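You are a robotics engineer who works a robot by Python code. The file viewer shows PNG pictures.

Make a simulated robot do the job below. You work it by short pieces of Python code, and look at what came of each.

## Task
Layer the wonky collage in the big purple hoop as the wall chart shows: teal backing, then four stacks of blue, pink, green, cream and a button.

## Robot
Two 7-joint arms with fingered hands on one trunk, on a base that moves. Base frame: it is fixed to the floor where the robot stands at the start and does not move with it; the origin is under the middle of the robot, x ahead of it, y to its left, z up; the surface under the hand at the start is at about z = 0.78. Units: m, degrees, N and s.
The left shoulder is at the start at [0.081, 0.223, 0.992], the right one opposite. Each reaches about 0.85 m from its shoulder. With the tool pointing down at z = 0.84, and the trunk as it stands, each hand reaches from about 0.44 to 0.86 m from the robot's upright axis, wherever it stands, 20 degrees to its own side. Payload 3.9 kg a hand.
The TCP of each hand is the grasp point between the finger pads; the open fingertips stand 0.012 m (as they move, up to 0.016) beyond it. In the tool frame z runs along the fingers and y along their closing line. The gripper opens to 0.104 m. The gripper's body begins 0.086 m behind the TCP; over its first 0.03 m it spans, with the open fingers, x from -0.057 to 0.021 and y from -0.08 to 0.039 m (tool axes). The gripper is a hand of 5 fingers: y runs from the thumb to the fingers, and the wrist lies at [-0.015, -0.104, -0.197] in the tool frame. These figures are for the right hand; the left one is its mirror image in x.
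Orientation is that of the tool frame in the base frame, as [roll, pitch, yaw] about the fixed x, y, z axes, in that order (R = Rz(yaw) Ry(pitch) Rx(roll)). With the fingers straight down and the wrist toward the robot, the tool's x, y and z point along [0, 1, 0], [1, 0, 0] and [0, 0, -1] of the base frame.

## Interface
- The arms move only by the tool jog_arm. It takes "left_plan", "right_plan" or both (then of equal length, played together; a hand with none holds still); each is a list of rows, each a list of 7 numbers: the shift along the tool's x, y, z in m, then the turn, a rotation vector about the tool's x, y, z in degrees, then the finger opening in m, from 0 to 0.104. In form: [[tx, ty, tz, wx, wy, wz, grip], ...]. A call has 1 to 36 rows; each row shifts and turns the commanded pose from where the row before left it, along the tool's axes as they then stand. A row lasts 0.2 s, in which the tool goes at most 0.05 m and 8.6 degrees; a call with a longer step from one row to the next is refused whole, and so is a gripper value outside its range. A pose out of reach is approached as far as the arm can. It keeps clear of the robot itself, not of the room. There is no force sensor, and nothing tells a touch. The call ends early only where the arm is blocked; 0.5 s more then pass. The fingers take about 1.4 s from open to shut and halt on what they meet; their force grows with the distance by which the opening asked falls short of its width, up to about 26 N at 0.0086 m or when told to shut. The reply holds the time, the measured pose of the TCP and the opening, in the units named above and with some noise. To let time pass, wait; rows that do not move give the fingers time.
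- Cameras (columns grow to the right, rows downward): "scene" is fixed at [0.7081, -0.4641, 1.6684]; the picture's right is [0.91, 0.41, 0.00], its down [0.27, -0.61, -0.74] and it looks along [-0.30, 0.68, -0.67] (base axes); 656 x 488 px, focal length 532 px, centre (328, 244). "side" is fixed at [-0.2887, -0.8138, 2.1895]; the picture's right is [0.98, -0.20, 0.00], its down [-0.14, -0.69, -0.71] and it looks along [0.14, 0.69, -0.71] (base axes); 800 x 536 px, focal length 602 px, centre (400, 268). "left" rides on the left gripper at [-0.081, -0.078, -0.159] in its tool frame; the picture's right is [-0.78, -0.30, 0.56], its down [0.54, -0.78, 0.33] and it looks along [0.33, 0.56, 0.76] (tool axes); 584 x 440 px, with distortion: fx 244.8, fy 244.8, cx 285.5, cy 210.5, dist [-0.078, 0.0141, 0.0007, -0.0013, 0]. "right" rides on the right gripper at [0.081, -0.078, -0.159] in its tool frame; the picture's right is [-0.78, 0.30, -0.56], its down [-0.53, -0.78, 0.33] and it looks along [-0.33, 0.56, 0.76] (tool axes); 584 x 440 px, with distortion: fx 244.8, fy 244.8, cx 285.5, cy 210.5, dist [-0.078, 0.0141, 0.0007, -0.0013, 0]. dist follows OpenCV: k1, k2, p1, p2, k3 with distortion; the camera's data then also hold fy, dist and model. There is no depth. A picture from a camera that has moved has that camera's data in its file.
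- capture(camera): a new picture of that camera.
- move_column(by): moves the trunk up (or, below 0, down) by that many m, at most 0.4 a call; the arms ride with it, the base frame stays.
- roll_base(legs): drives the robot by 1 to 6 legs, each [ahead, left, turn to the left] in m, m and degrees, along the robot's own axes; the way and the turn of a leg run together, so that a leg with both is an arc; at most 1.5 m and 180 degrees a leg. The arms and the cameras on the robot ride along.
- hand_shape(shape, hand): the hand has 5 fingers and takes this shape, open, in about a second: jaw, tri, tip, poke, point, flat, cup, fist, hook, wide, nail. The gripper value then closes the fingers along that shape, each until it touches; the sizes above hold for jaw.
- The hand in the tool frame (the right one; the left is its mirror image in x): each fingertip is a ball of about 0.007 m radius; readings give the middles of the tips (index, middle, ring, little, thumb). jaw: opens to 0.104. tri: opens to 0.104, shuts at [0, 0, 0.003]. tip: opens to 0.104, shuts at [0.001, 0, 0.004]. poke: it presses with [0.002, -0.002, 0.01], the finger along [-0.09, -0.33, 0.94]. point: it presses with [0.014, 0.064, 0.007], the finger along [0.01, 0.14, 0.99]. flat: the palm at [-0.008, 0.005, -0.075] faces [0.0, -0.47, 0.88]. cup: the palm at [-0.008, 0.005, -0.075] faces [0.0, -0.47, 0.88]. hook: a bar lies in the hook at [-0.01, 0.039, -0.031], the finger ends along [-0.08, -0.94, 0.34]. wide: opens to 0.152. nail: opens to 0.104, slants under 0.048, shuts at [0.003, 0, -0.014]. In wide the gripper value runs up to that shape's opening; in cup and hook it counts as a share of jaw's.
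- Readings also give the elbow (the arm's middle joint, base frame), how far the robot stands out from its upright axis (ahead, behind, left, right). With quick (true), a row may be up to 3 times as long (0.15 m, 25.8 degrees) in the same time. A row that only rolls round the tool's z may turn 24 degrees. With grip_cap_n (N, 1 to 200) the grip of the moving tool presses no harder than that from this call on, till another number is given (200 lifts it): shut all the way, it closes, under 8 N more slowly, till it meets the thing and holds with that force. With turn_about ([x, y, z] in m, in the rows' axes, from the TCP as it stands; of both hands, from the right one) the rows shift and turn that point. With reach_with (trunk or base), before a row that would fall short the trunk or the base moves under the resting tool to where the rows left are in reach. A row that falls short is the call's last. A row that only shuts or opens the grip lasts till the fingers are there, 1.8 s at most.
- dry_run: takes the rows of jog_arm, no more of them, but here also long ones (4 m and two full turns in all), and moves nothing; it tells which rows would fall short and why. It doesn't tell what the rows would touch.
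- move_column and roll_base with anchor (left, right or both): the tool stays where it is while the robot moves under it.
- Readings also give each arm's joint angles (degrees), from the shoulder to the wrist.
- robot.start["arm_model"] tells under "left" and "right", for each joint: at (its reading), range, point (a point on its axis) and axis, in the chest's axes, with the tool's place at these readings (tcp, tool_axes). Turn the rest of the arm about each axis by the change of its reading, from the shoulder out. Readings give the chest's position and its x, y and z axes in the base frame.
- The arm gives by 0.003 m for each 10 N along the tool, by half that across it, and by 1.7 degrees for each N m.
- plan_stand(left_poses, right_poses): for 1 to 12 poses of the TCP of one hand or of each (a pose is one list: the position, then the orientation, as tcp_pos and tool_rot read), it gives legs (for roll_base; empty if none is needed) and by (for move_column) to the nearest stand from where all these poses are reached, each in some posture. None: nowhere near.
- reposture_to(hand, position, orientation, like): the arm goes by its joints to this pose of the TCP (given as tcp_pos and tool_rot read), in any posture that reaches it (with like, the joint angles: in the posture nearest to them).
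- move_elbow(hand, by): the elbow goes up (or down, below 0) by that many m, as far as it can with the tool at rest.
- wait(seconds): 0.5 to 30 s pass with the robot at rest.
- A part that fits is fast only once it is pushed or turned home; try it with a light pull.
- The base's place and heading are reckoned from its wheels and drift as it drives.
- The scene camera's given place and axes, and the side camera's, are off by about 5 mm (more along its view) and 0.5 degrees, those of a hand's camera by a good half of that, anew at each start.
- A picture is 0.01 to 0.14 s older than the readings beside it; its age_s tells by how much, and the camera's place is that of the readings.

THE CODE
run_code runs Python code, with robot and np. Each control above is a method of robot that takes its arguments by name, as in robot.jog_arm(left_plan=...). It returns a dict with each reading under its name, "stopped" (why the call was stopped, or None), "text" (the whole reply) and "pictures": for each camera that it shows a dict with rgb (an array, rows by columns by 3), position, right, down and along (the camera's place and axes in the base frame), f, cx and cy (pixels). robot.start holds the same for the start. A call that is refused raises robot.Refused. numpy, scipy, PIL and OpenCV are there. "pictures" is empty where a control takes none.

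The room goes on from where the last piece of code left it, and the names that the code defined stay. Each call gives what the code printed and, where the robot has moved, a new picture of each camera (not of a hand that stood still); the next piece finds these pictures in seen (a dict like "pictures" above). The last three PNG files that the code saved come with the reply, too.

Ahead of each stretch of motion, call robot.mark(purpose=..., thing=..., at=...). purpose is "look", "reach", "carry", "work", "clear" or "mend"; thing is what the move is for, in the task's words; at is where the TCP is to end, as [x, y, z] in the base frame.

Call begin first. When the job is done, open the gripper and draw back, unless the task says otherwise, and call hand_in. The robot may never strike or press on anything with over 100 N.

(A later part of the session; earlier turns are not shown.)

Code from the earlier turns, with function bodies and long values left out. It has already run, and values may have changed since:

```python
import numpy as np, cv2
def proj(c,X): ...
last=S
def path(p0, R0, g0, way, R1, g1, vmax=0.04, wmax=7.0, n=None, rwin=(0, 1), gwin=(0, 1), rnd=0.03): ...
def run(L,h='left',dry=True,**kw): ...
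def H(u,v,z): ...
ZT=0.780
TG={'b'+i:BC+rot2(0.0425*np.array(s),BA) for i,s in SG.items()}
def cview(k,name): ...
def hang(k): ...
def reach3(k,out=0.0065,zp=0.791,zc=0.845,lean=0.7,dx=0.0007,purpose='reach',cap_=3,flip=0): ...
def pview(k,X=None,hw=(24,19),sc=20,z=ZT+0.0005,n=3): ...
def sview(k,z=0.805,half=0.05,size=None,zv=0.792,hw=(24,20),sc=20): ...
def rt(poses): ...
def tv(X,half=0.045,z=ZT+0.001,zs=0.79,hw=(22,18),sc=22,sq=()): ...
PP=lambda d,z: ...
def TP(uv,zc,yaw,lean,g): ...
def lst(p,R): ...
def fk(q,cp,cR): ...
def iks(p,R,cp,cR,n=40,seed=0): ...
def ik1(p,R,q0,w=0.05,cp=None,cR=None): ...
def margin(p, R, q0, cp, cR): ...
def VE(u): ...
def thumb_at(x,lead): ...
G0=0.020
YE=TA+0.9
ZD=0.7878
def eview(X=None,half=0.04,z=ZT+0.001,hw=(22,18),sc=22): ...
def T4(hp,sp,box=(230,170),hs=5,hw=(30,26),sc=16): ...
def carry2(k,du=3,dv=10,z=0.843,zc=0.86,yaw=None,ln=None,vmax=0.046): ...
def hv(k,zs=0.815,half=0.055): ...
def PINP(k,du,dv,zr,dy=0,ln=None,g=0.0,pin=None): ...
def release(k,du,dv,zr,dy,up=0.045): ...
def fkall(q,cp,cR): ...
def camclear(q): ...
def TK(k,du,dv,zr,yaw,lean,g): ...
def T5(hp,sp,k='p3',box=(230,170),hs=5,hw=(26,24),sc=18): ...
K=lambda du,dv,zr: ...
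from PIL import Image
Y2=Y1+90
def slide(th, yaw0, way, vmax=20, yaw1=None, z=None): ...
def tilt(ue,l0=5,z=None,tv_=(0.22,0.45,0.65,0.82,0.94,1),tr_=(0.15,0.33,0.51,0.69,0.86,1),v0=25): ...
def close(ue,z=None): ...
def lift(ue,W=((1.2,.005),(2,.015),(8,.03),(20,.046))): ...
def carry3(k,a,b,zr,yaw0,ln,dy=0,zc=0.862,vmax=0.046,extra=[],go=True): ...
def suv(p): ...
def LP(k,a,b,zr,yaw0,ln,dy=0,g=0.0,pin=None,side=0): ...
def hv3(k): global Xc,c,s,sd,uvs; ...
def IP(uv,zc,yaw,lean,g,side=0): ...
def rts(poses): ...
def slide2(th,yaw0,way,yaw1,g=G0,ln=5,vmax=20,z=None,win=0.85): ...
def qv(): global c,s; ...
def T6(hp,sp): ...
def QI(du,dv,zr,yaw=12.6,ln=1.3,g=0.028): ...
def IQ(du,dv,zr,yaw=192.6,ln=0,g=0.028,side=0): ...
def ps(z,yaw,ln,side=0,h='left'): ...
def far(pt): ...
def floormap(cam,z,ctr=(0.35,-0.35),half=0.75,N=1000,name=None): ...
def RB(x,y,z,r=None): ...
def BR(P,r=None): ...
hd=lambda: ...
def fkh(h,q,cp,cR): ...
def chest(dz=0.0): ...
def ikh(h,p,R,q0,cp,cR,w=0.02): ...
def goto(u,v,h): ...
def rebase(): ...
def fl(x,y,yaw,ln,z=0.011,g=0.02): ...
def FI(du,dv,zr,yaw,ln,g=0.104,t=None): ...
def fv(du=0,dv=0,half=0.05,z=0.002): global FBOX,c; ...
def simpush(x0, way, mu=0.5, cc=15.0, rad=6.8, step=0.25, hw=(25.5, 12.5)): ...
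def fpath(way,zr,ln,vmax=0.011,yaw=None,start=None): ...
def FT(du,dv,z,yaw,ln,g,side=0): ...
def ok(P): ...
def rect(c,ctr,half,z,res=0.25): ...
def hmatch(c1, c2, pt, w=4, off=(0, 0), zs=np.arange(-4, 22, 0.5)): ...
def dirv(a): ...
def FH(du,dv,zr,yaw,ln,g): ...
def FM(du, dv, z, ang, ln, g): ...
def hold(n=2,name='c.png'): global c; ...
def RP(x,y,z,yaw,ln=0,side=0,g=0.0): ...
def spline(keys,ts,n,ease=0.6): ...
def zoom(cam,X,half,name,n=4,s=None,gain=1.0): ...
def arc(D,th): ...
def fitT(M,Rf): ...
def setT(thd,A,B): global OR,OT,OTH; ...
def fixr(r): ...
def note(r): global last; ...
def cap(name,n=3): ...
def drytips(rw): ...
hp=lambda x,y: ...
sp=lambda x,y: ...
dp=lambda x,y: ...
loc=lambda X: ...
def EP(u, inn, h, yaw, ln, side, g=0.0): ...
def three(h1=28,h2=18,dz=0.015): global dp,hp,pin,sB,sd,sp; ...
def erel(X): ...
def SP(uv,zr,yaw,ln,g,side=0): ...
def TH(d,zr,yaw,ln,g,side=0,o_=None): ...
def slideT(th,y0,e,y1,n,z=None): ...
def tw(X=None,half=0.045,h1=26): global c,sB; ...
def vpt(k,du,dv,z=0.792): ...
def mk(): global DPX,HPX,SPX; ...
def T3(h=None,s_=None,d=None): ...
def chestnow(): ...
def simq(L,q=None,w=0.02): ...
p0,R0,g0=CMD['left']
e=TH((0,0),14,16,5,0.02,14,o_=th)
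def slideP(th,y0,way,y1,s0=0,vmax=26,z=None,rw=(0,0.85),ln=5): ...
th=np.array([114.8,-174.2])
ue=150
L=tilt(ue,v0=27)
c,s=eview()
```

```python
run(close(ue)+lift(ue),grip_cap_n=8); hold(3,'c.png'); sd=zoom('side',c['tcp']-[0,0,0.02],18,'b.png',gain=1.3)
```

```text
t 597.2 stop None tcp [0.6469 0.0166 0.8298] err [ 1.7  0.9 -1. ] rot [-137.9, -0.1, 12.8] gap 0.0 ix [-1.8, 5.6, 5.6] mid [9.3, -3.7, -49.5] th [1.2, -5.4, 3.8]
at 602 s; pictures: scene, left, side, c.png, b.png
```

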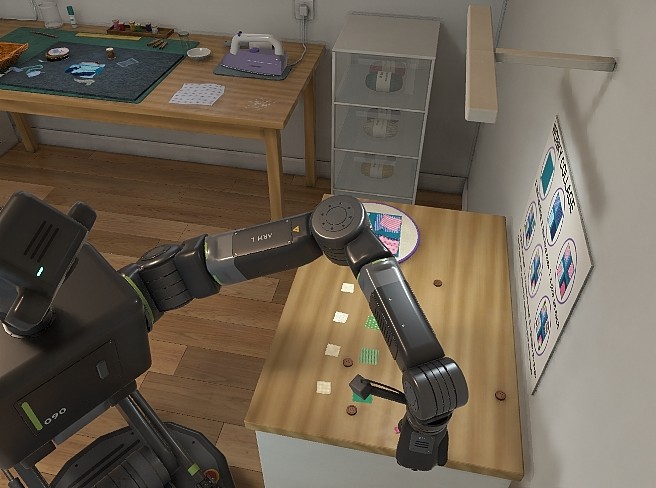

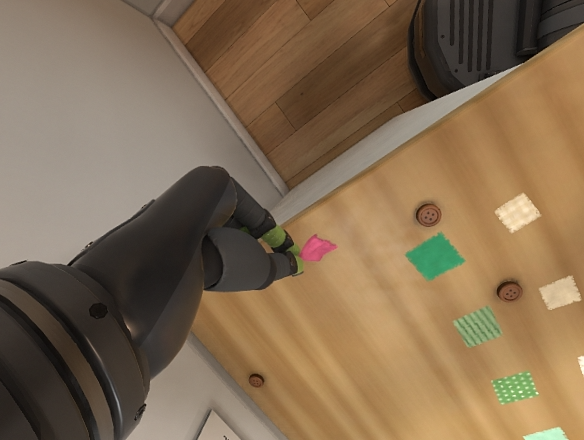

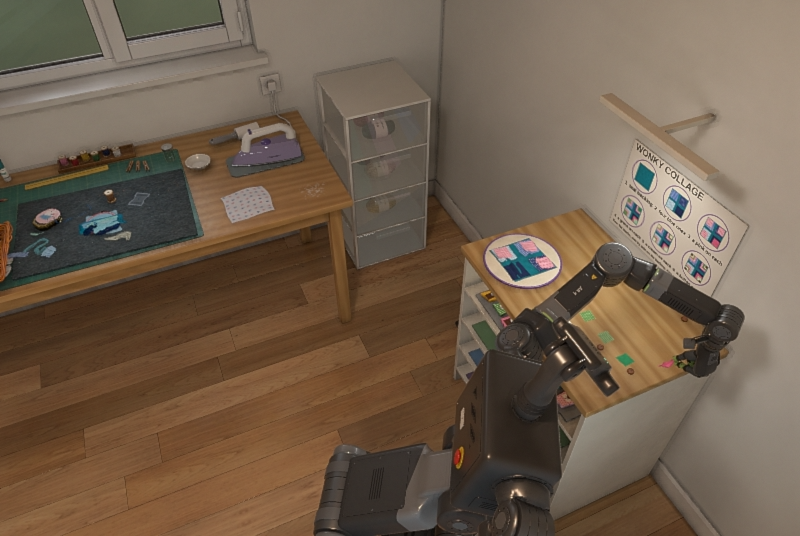

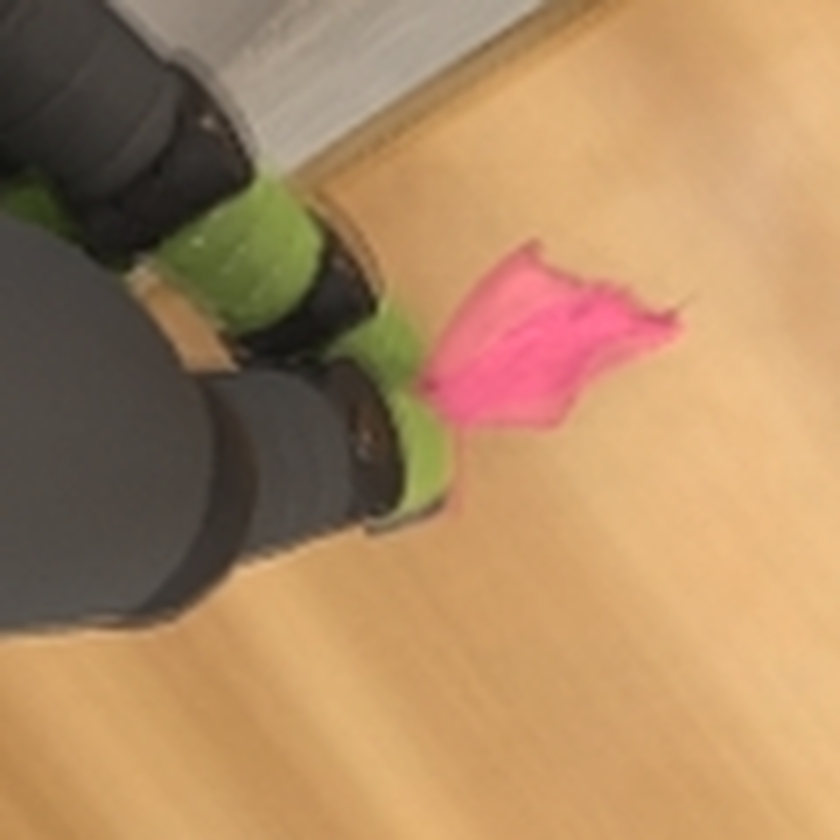

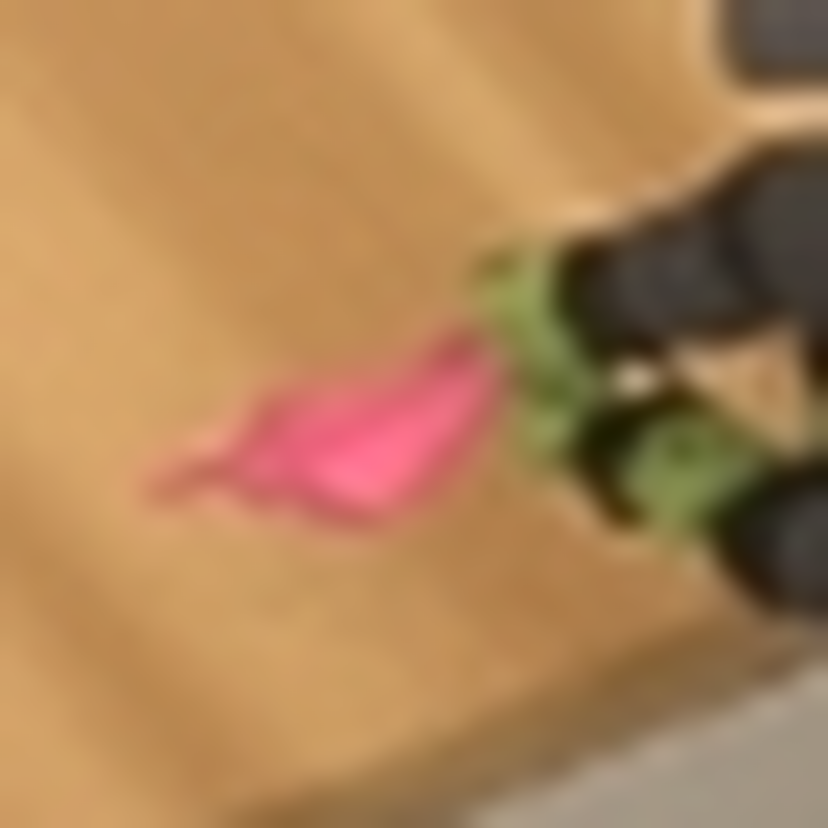

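```python
T=np.array(last['left_fingertips']); PIN=(T[0]+T[4])/2; print(PIN)
k='p1'; TG['p1']=np.array([-0.053,-0.046])
hold(1,'c.png'); Image.open('c.png').save('d.png')
robot.mark(purpose='carry',thing='plain pink patch',at=[float(v) for v in LP(k,17.5,-1,20.5,Y2,-35)[0]])
carry3(k,-16,0,58,Y2,-35,6); print(last['left_joint angles'],camclear(last['left_joint angles']),last['left_elbow']); hv3(k); mk()
```

```text
[-0.0003  0.0001  0.0047]
24 OK
t 608.1 stop None tcp [0.3314 0.4639 0.8531] err [ 0.9 -1.9  0.2] rot [-145.1, 0.2, 108.9] gap 0.0 ix [-1.8, 3.5, 4.1] mid [9.4, -1.8, -58.6] th [1.1, -7.1, 4.6]
[96.2, 127.1, -74.5, 84.1, 94.2, -97.4, -4.4] (106, 15) [0.0884, 0.3501, 1.0268]
tcp rel [-12.2  -2.   62.2] [96.2, 127.1, -74.5, 84.1, 94.2, -97.4, -4.4]
pinch [-14.8  -2.6  58.3]
at 611 s; pictures: scene, left, side, a.png, c.png, b.png
```

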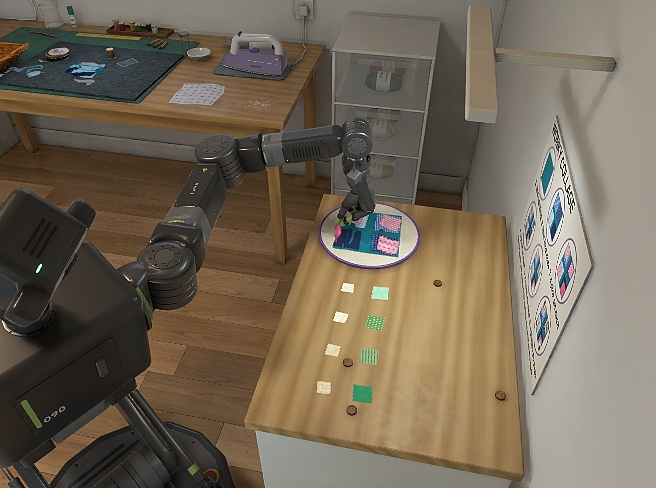

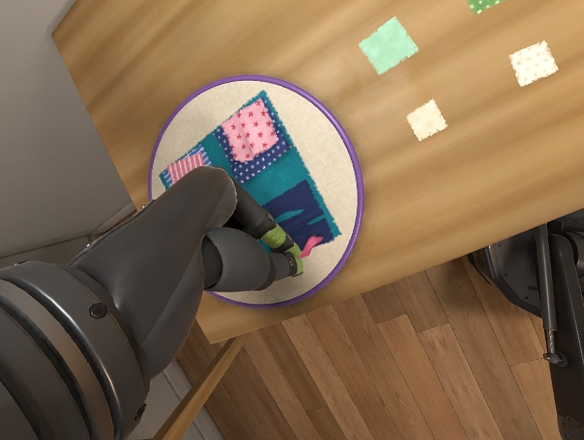

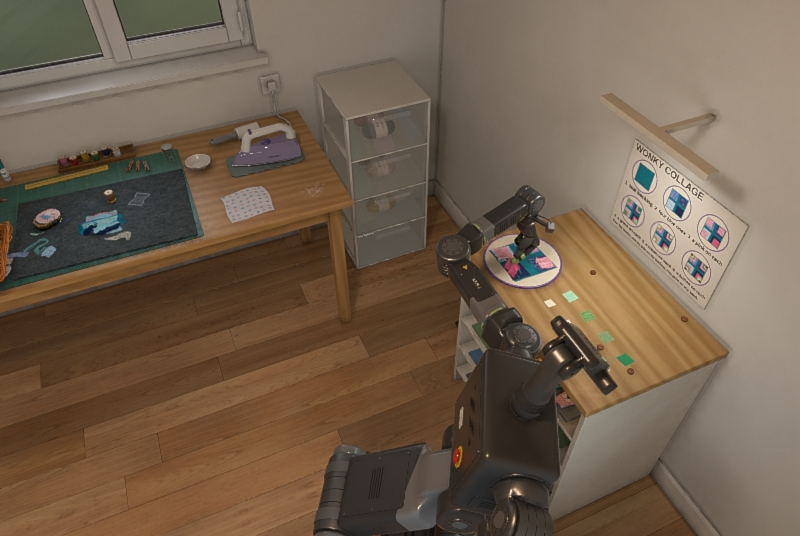

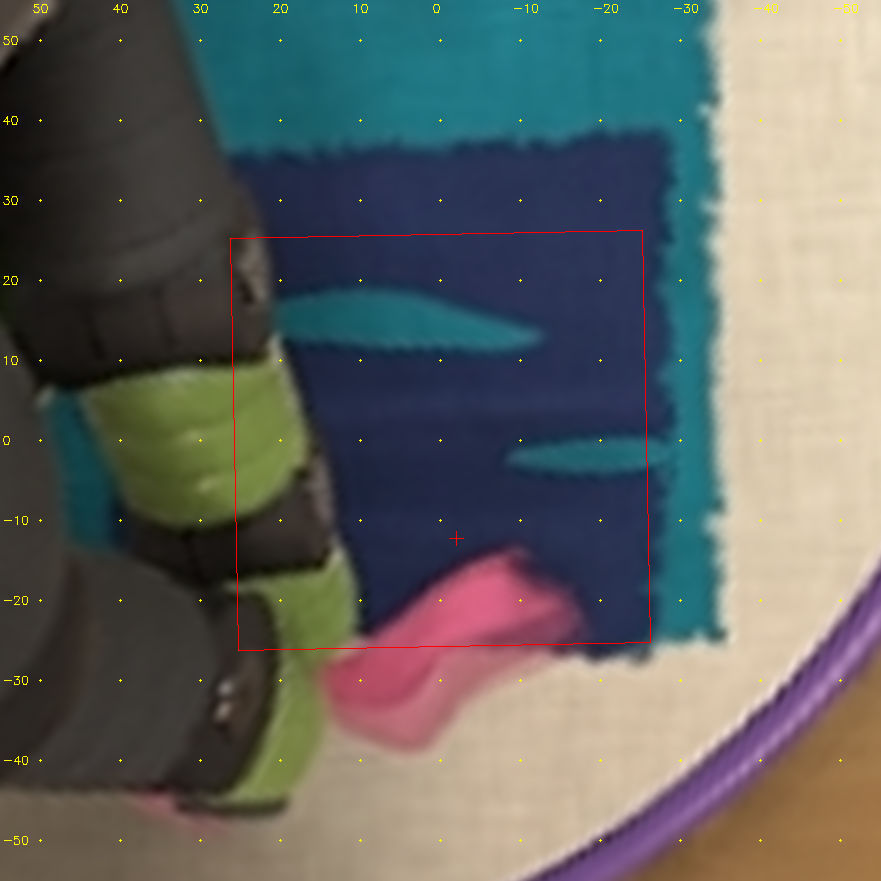

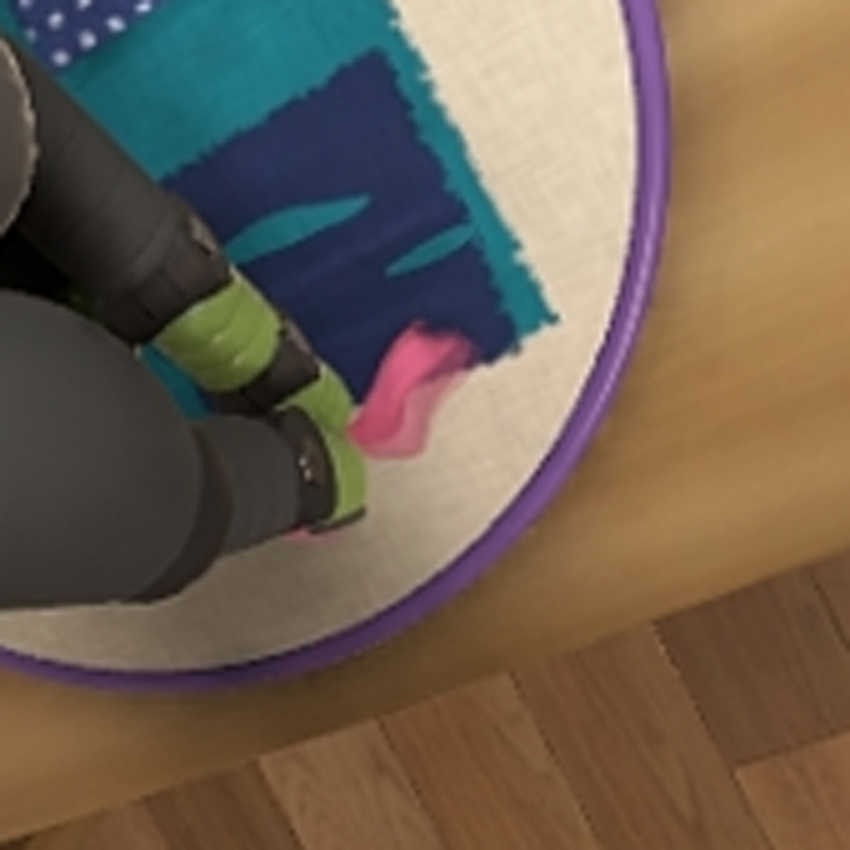

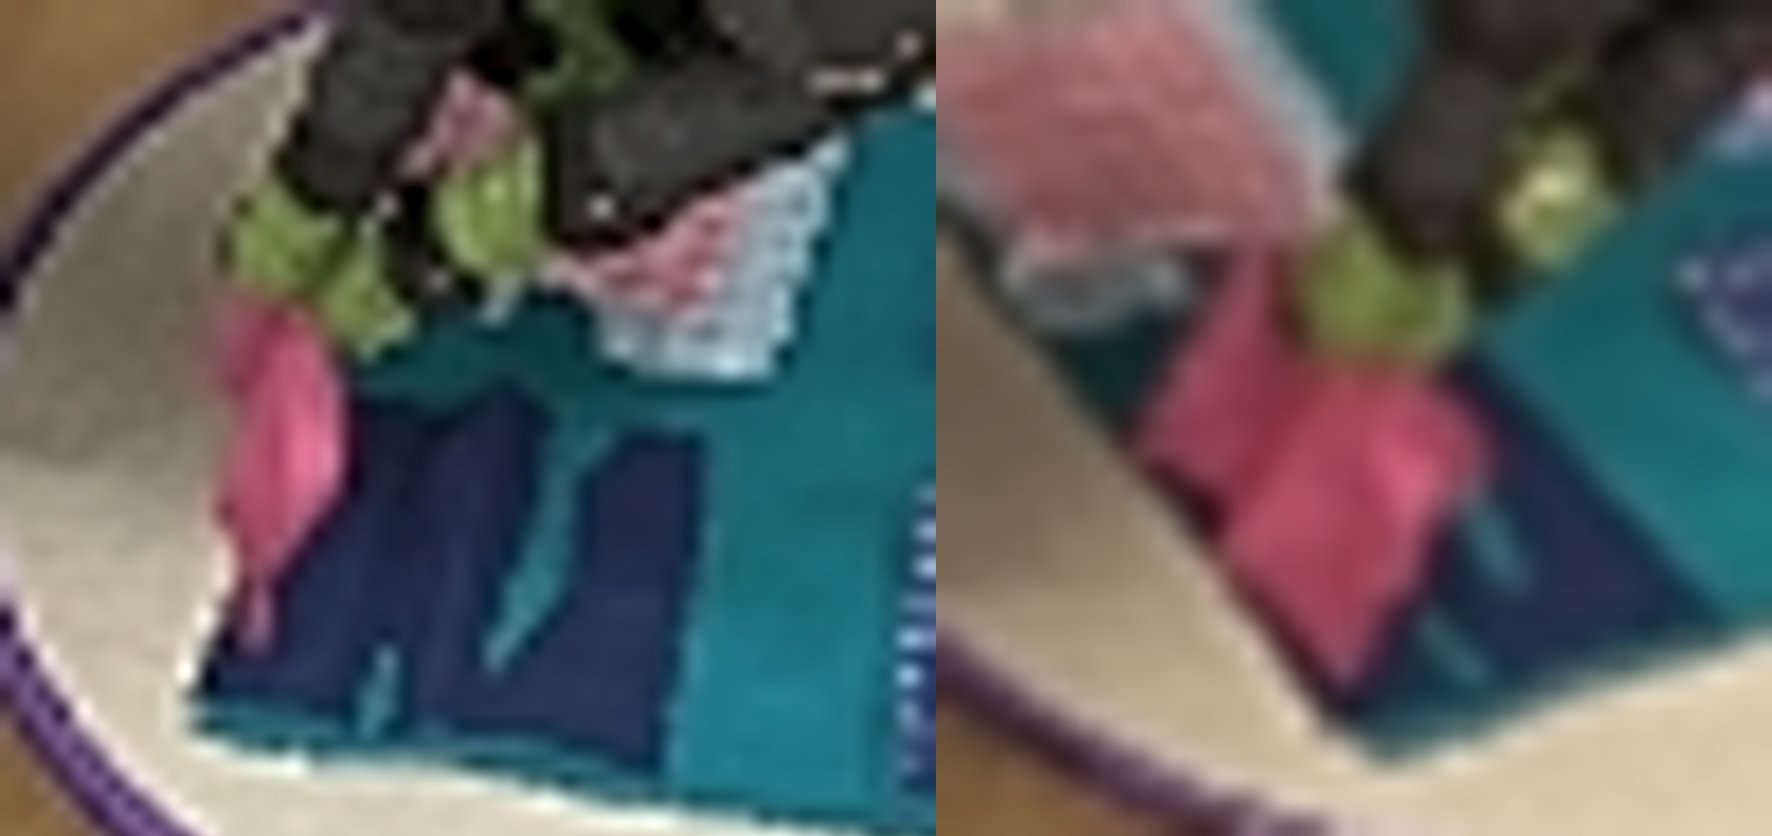

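```python
Xr=vpt(k,-25,-35,0.791); OS=SPX(190,722)-proj(s,Xr); OD=DPX(1378,765)-proj(sd,Xr); print(OS,OD)
print('bottom right',T3((-22,-18),(258,652),(1345,690)),T3(None,(258,652),(1345,690)))
print('bottom left',T3(None,(215,330),(1138,450)))
print('bottom mid',T3(None,(215,520),(1222,545)))
print(TG[k]); hold(1,'c.png')
```

```text
[-2.77118134  0.74622168] [2.50875899 1.16099579]
bottom right ([-20.7, -17.8, -1.3], [[-0.4, -1.7], [-0.7, 0.0], [-0.1, -0.2]]) ([-19.5, -16.8, -2.8], [[-0.1, 0.3], [0.0, -0.2]])
bottom left ([-34.6, 22.8, 18.5], [[-0.3, 0.7], [0.0, -0.6]])
bottom mid ([-28.7, 5.0, 5.7], [[0.5, -1.1], [0.0, 0.9]])
[-0.053 -0.046]
at 611 s; pictures: c.png
```

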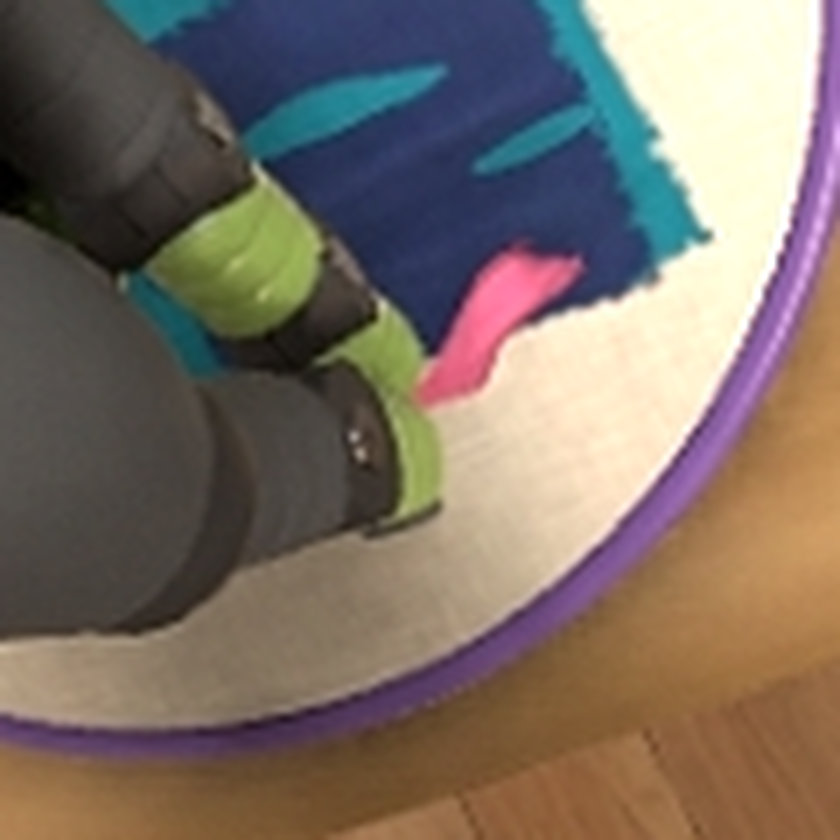

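```python
TG['p1']=np.array([-0.0505,-0.046])
L=[LP(k,a,b,z,Y2,-35,dy=d,side=sd_) for a,b,z,d,sd_ in ((-17,0,60,4,-4),(-15.5,0.5,57,2,-9),(-14,1,52.5,1,-10),(-9,1,48.5,1,-10),(-1,1,43.5,1,-10),(6,1,37.5,1,-10))]
print(rt(L+[LP(k,17,0,19,Y2,-35,dy=1,side=-10)]))
run(L); hv3(k)
```

```text
OK
t 612.2 stop None tcp [0.356  0.4708 0.8323] err [ 2.  -1.9 -0. ] rot [-144.4, 8.1, 109.7] gap 0.0 ix [-1.8, 3.5, 4.1] mid [9.4, -1.8, -58.6] th [1.1, -7.1, 4.6]
tcp rel [ 9.8  0.2 41.6] [98.6, 121.6, -78.8, 72.8, 99.1, -97.0, -9.0]
pinch [ 7.3 -1.  37.8]
at 612 s; pictures: scene, left, side, a.png, c.png, b.png
```

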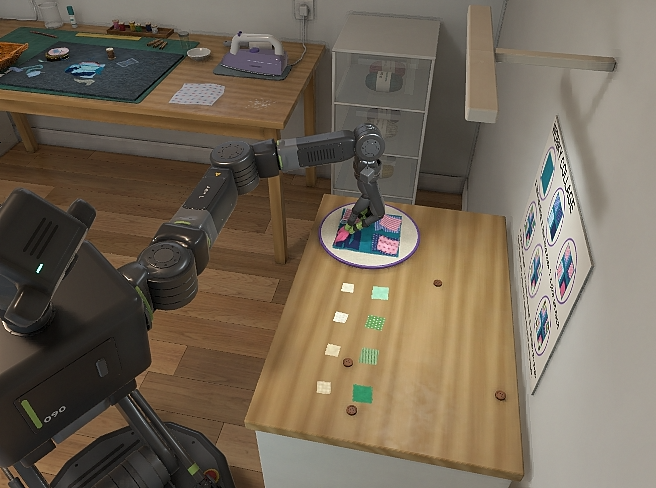

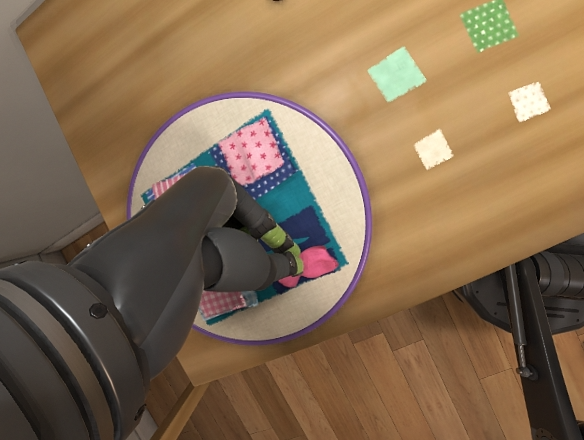

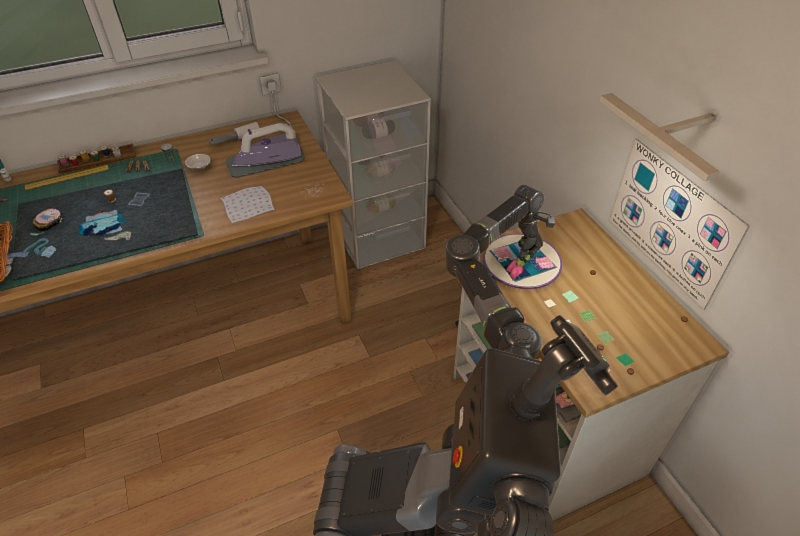

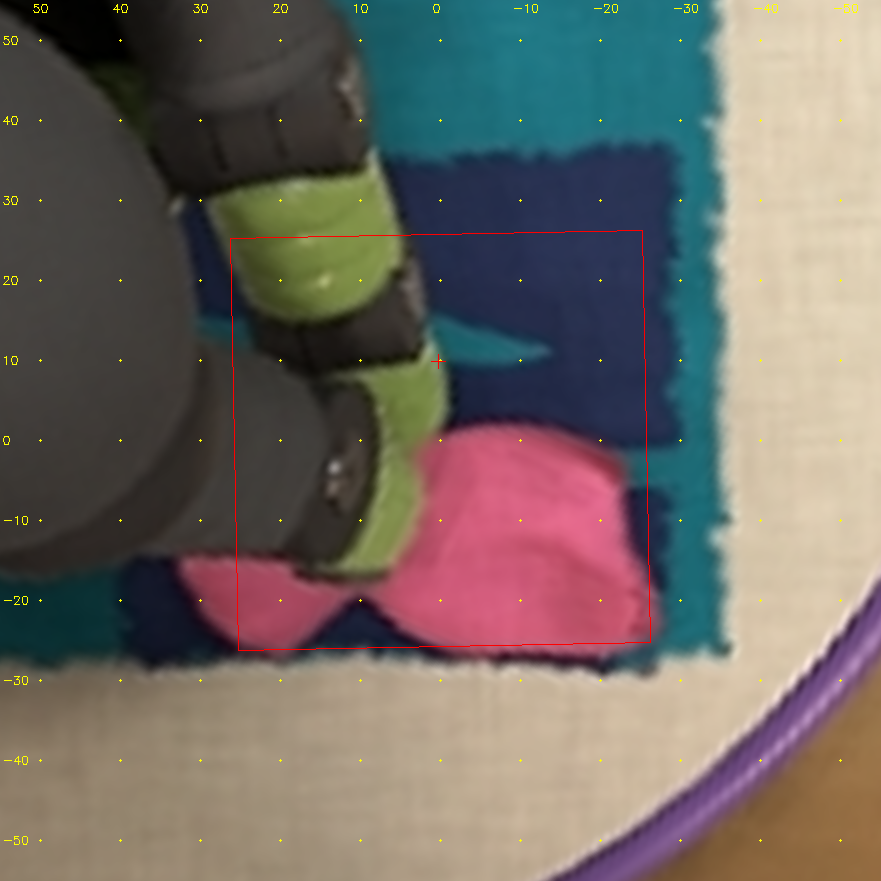

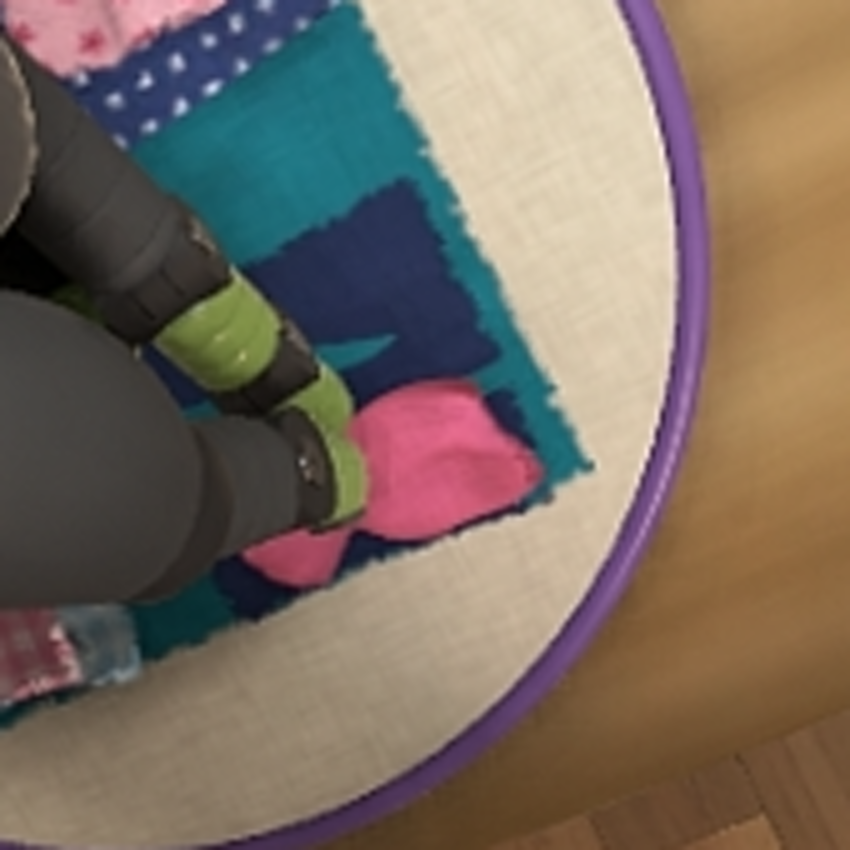

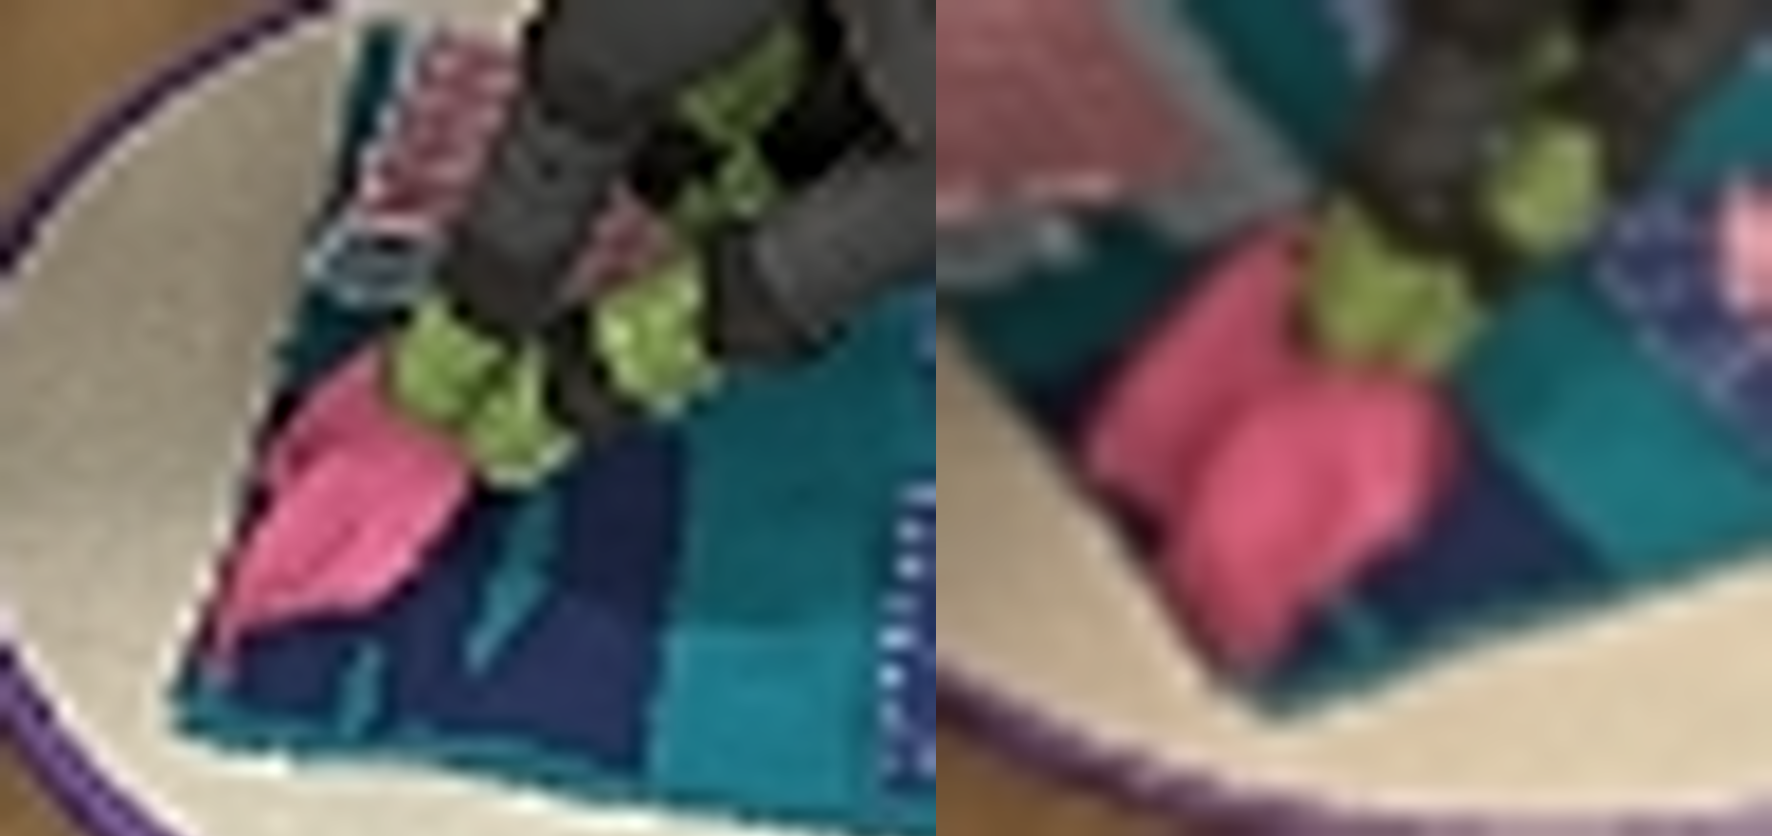

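```python
L=[LP(k,a,b,z,Y2,-35,dy=d,side=sd_) for a,b,z,d,sd_ in ((10,1,37.5,1,-10),(14,1,35.5,1,-10),(16.5,1,32,1,-10))]
run(L); hv3(k)
```

```text
t 613.3 stop None tcp [0.3658 0.4743 0.8256] err [ 1.5 -0.7 -1.2] rot [-144.4, 8.1, 109.7] gap 0.0 ix [-1.8, 3.5, 4.1] mid [9.4, -1.8, -58.6] th [1.1, -7.1, 4.6]
tcp rel [20.1  1.8 35. ] [98.6, 119.7, -79.5, 70.9, 99.0, -96.2, -9.3]
pinch [17.6  0.6 31.2]
at 613 s; pictures: scene, left, side, a.png, c.png, b.png
```

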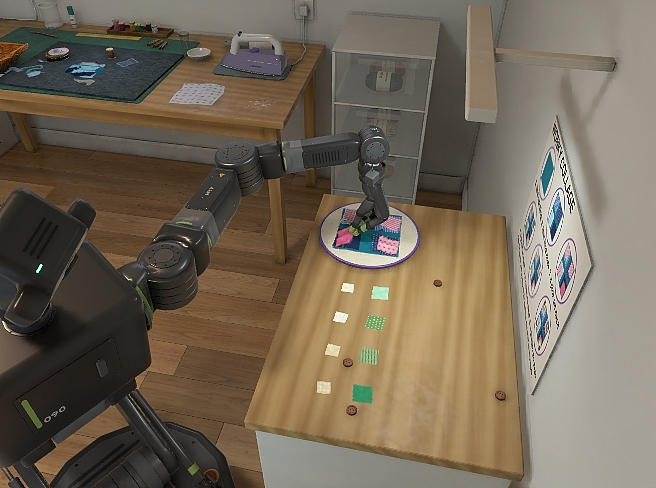

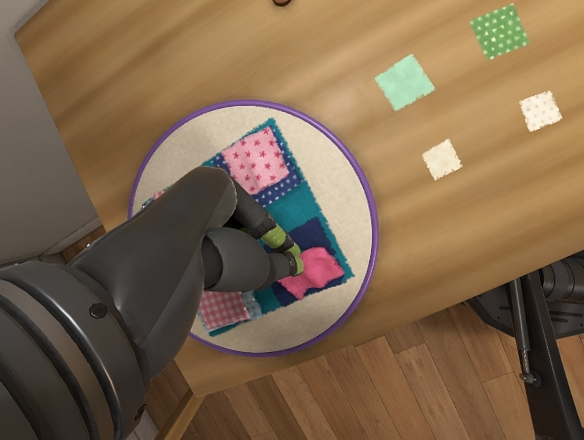

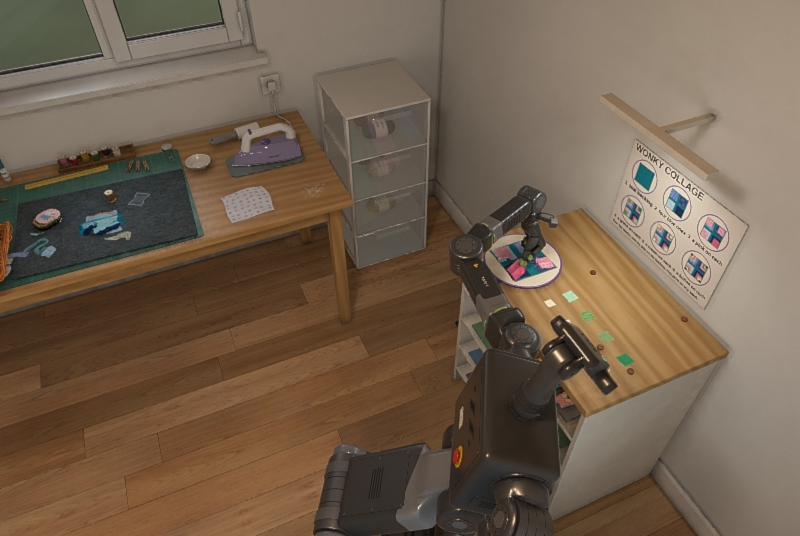

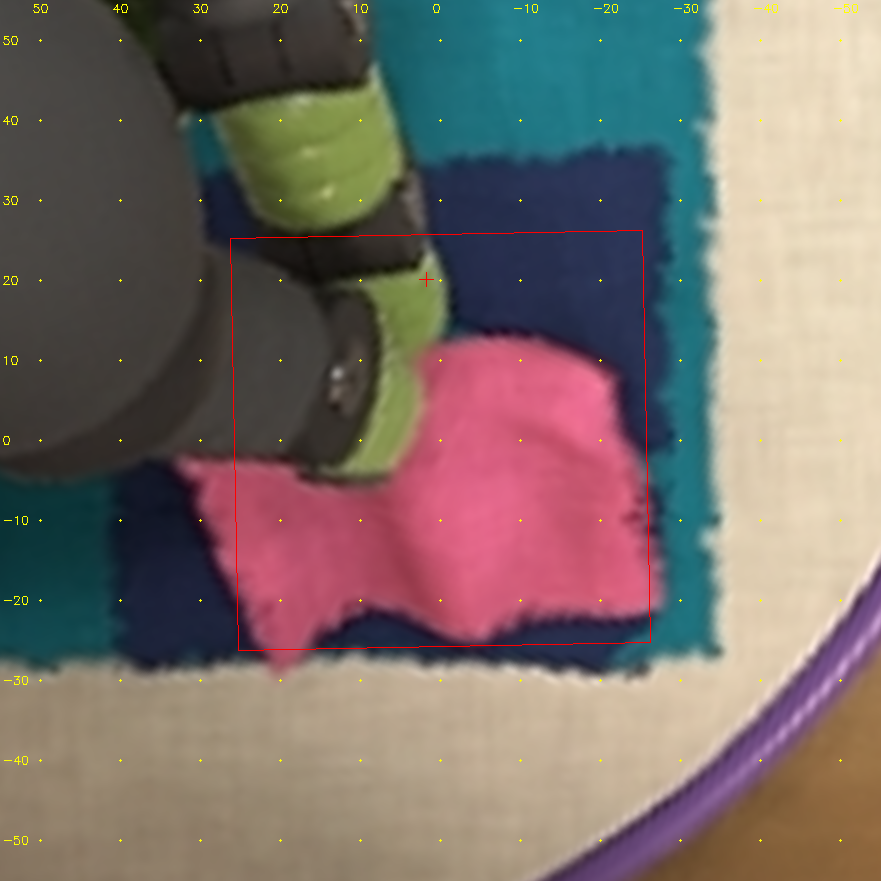

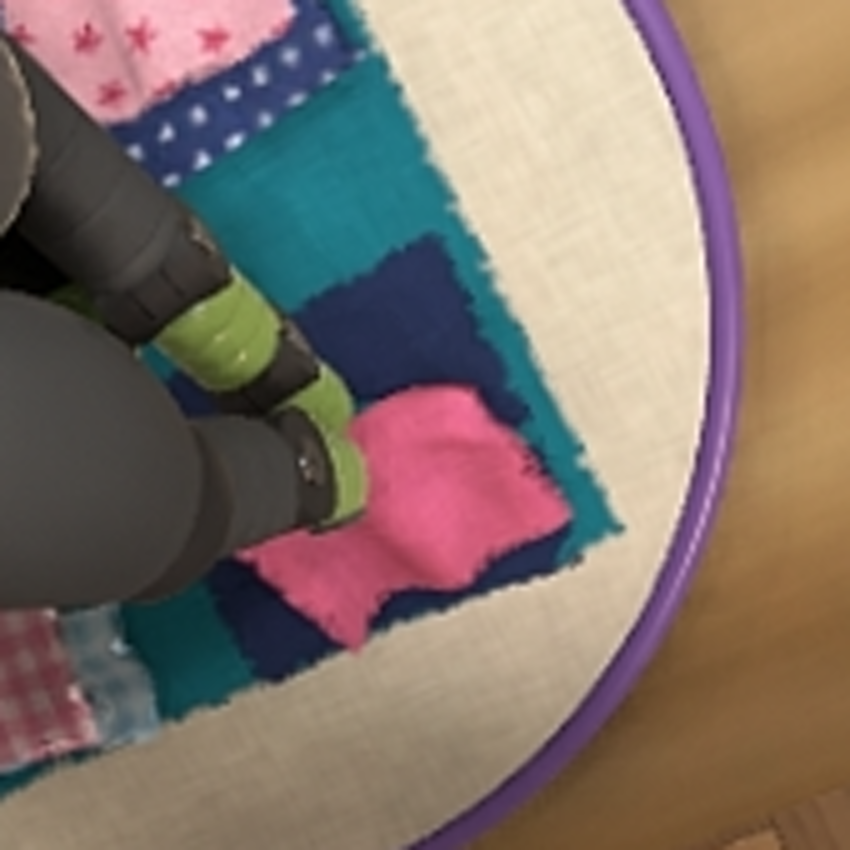

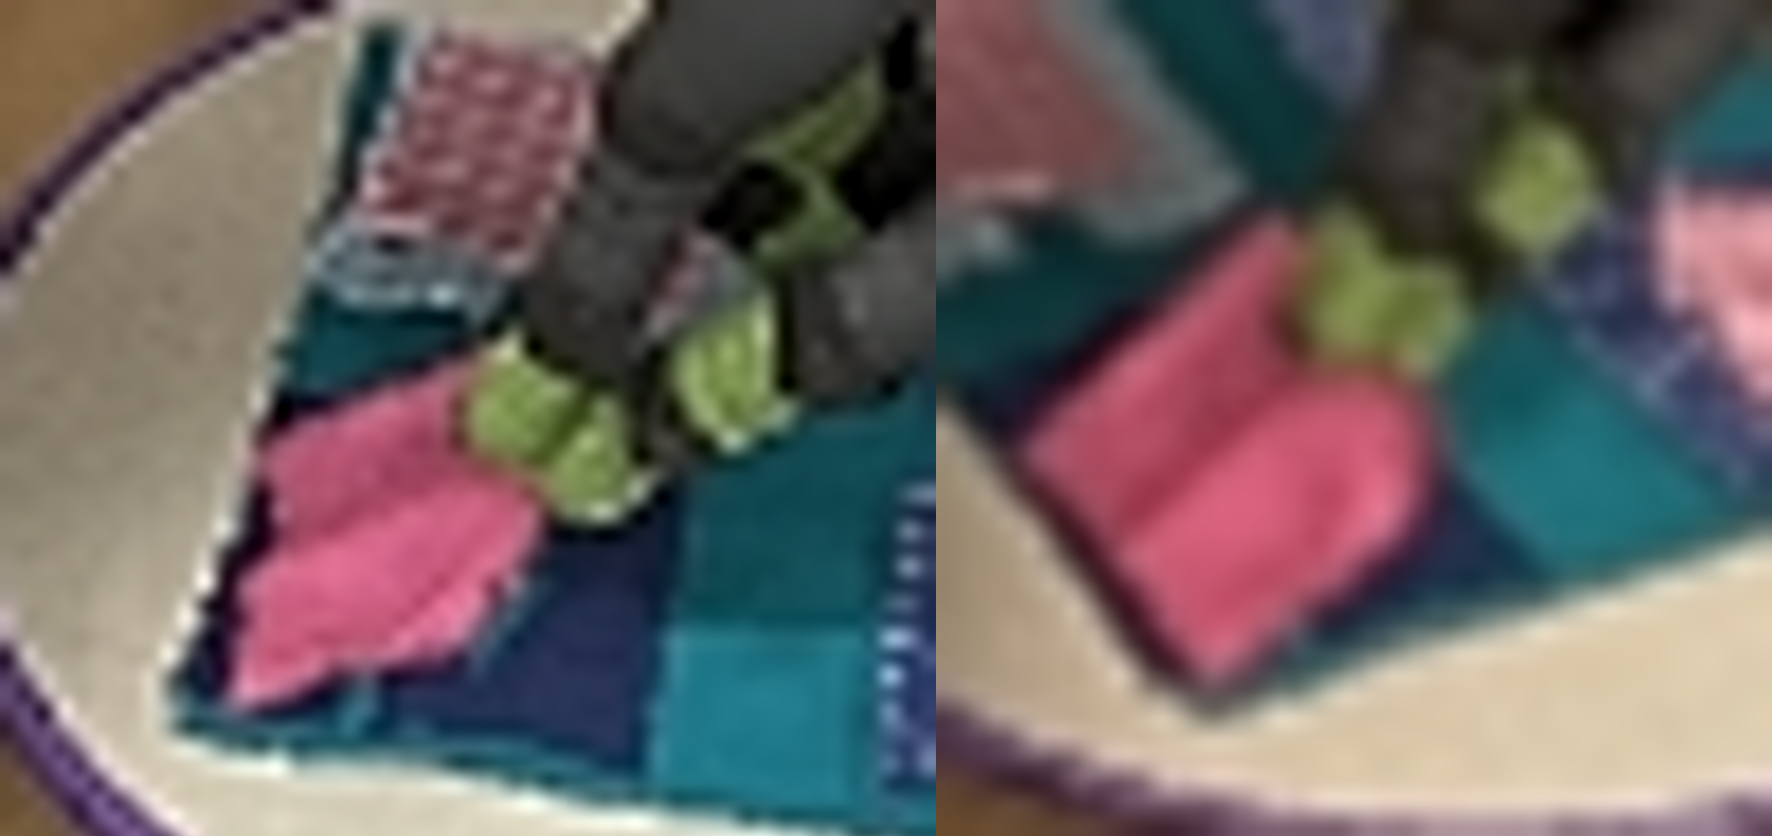

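```python
L=[LP(k,a,b,z,Y2,-35,dy=d,side=sd_) for a,b,z,d,sd_ in ((18.5,1,27,-1,-9),(19.8,1,22.5,-3,-7),(20,1,19.5,-4,-6))]
run(L); hv3(k); Image.open('a.png').save('d.png'); dA=np.array(Image.open('a.png'))
robot.mark(purpose='clear',thing='plain pink patch',at=[float(v) for v in LP(k,30,-4,54,Y2,-28,g=0.02)[0]])
L=[LP(k,20,1,20.5,Y2,-35,dy=-4,side=-6,g=0.008),LP(k,20,1,23,Y2,-35,dy=-4,side=-6,g=0.016),LP(k,20.5,1,26,Y2,-35,dy=-4,side=-6,g=0.023),LP(k,23,1,33,Y2,-34,dy=-4,side=-5,g=0.023),LP(k,27,-1,44,Y2,-31,dy=-4,side=-3,g=0.02),LP(k,30,-4,54,Y2,-27,dy=-5,g=0.02)]
run(L); hv3(k); Image.fromarray(dA).save('c.png')
```

```text
t 614.5 stop None tcp [0.3683 0.4741 0.8154] err [ 0.4 -1.1  1. ] rot [-144.8, 4.8, 102.2] gap 0.0 ix [-1.8, 3.5, 4.1] mid [9.4, -1.8, -58.6] th [1.1, -7.1, 4.6]
tcp rel [23.3  1.2 24.1] [98.2, 119.5, -81.1, 74.1, 96.9, -93.6, -13.8]
pinch [20.7  0.6 20.2]
t 617.0 stop None tcp [0.3795 0.4718 0.8504] err [ 1.2 -0.2  1.2] rot [-152.8, 0.1, 97.7] gap 0.0223 ix [-0.1, 16.0, 4.4] mid [9.0, -3.0, -47.3] th [-0.3, -17.6, 2.9]
tcp rel [32.9 -4.  58.7] [98.4, 123.4, -74.5, 82.3, 94.1, -91.4, -13.8]
pinch [30.8 -4.2 54.4]
at 617 s; pictures: scene, left, side, a.png, b.png, c.png
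```

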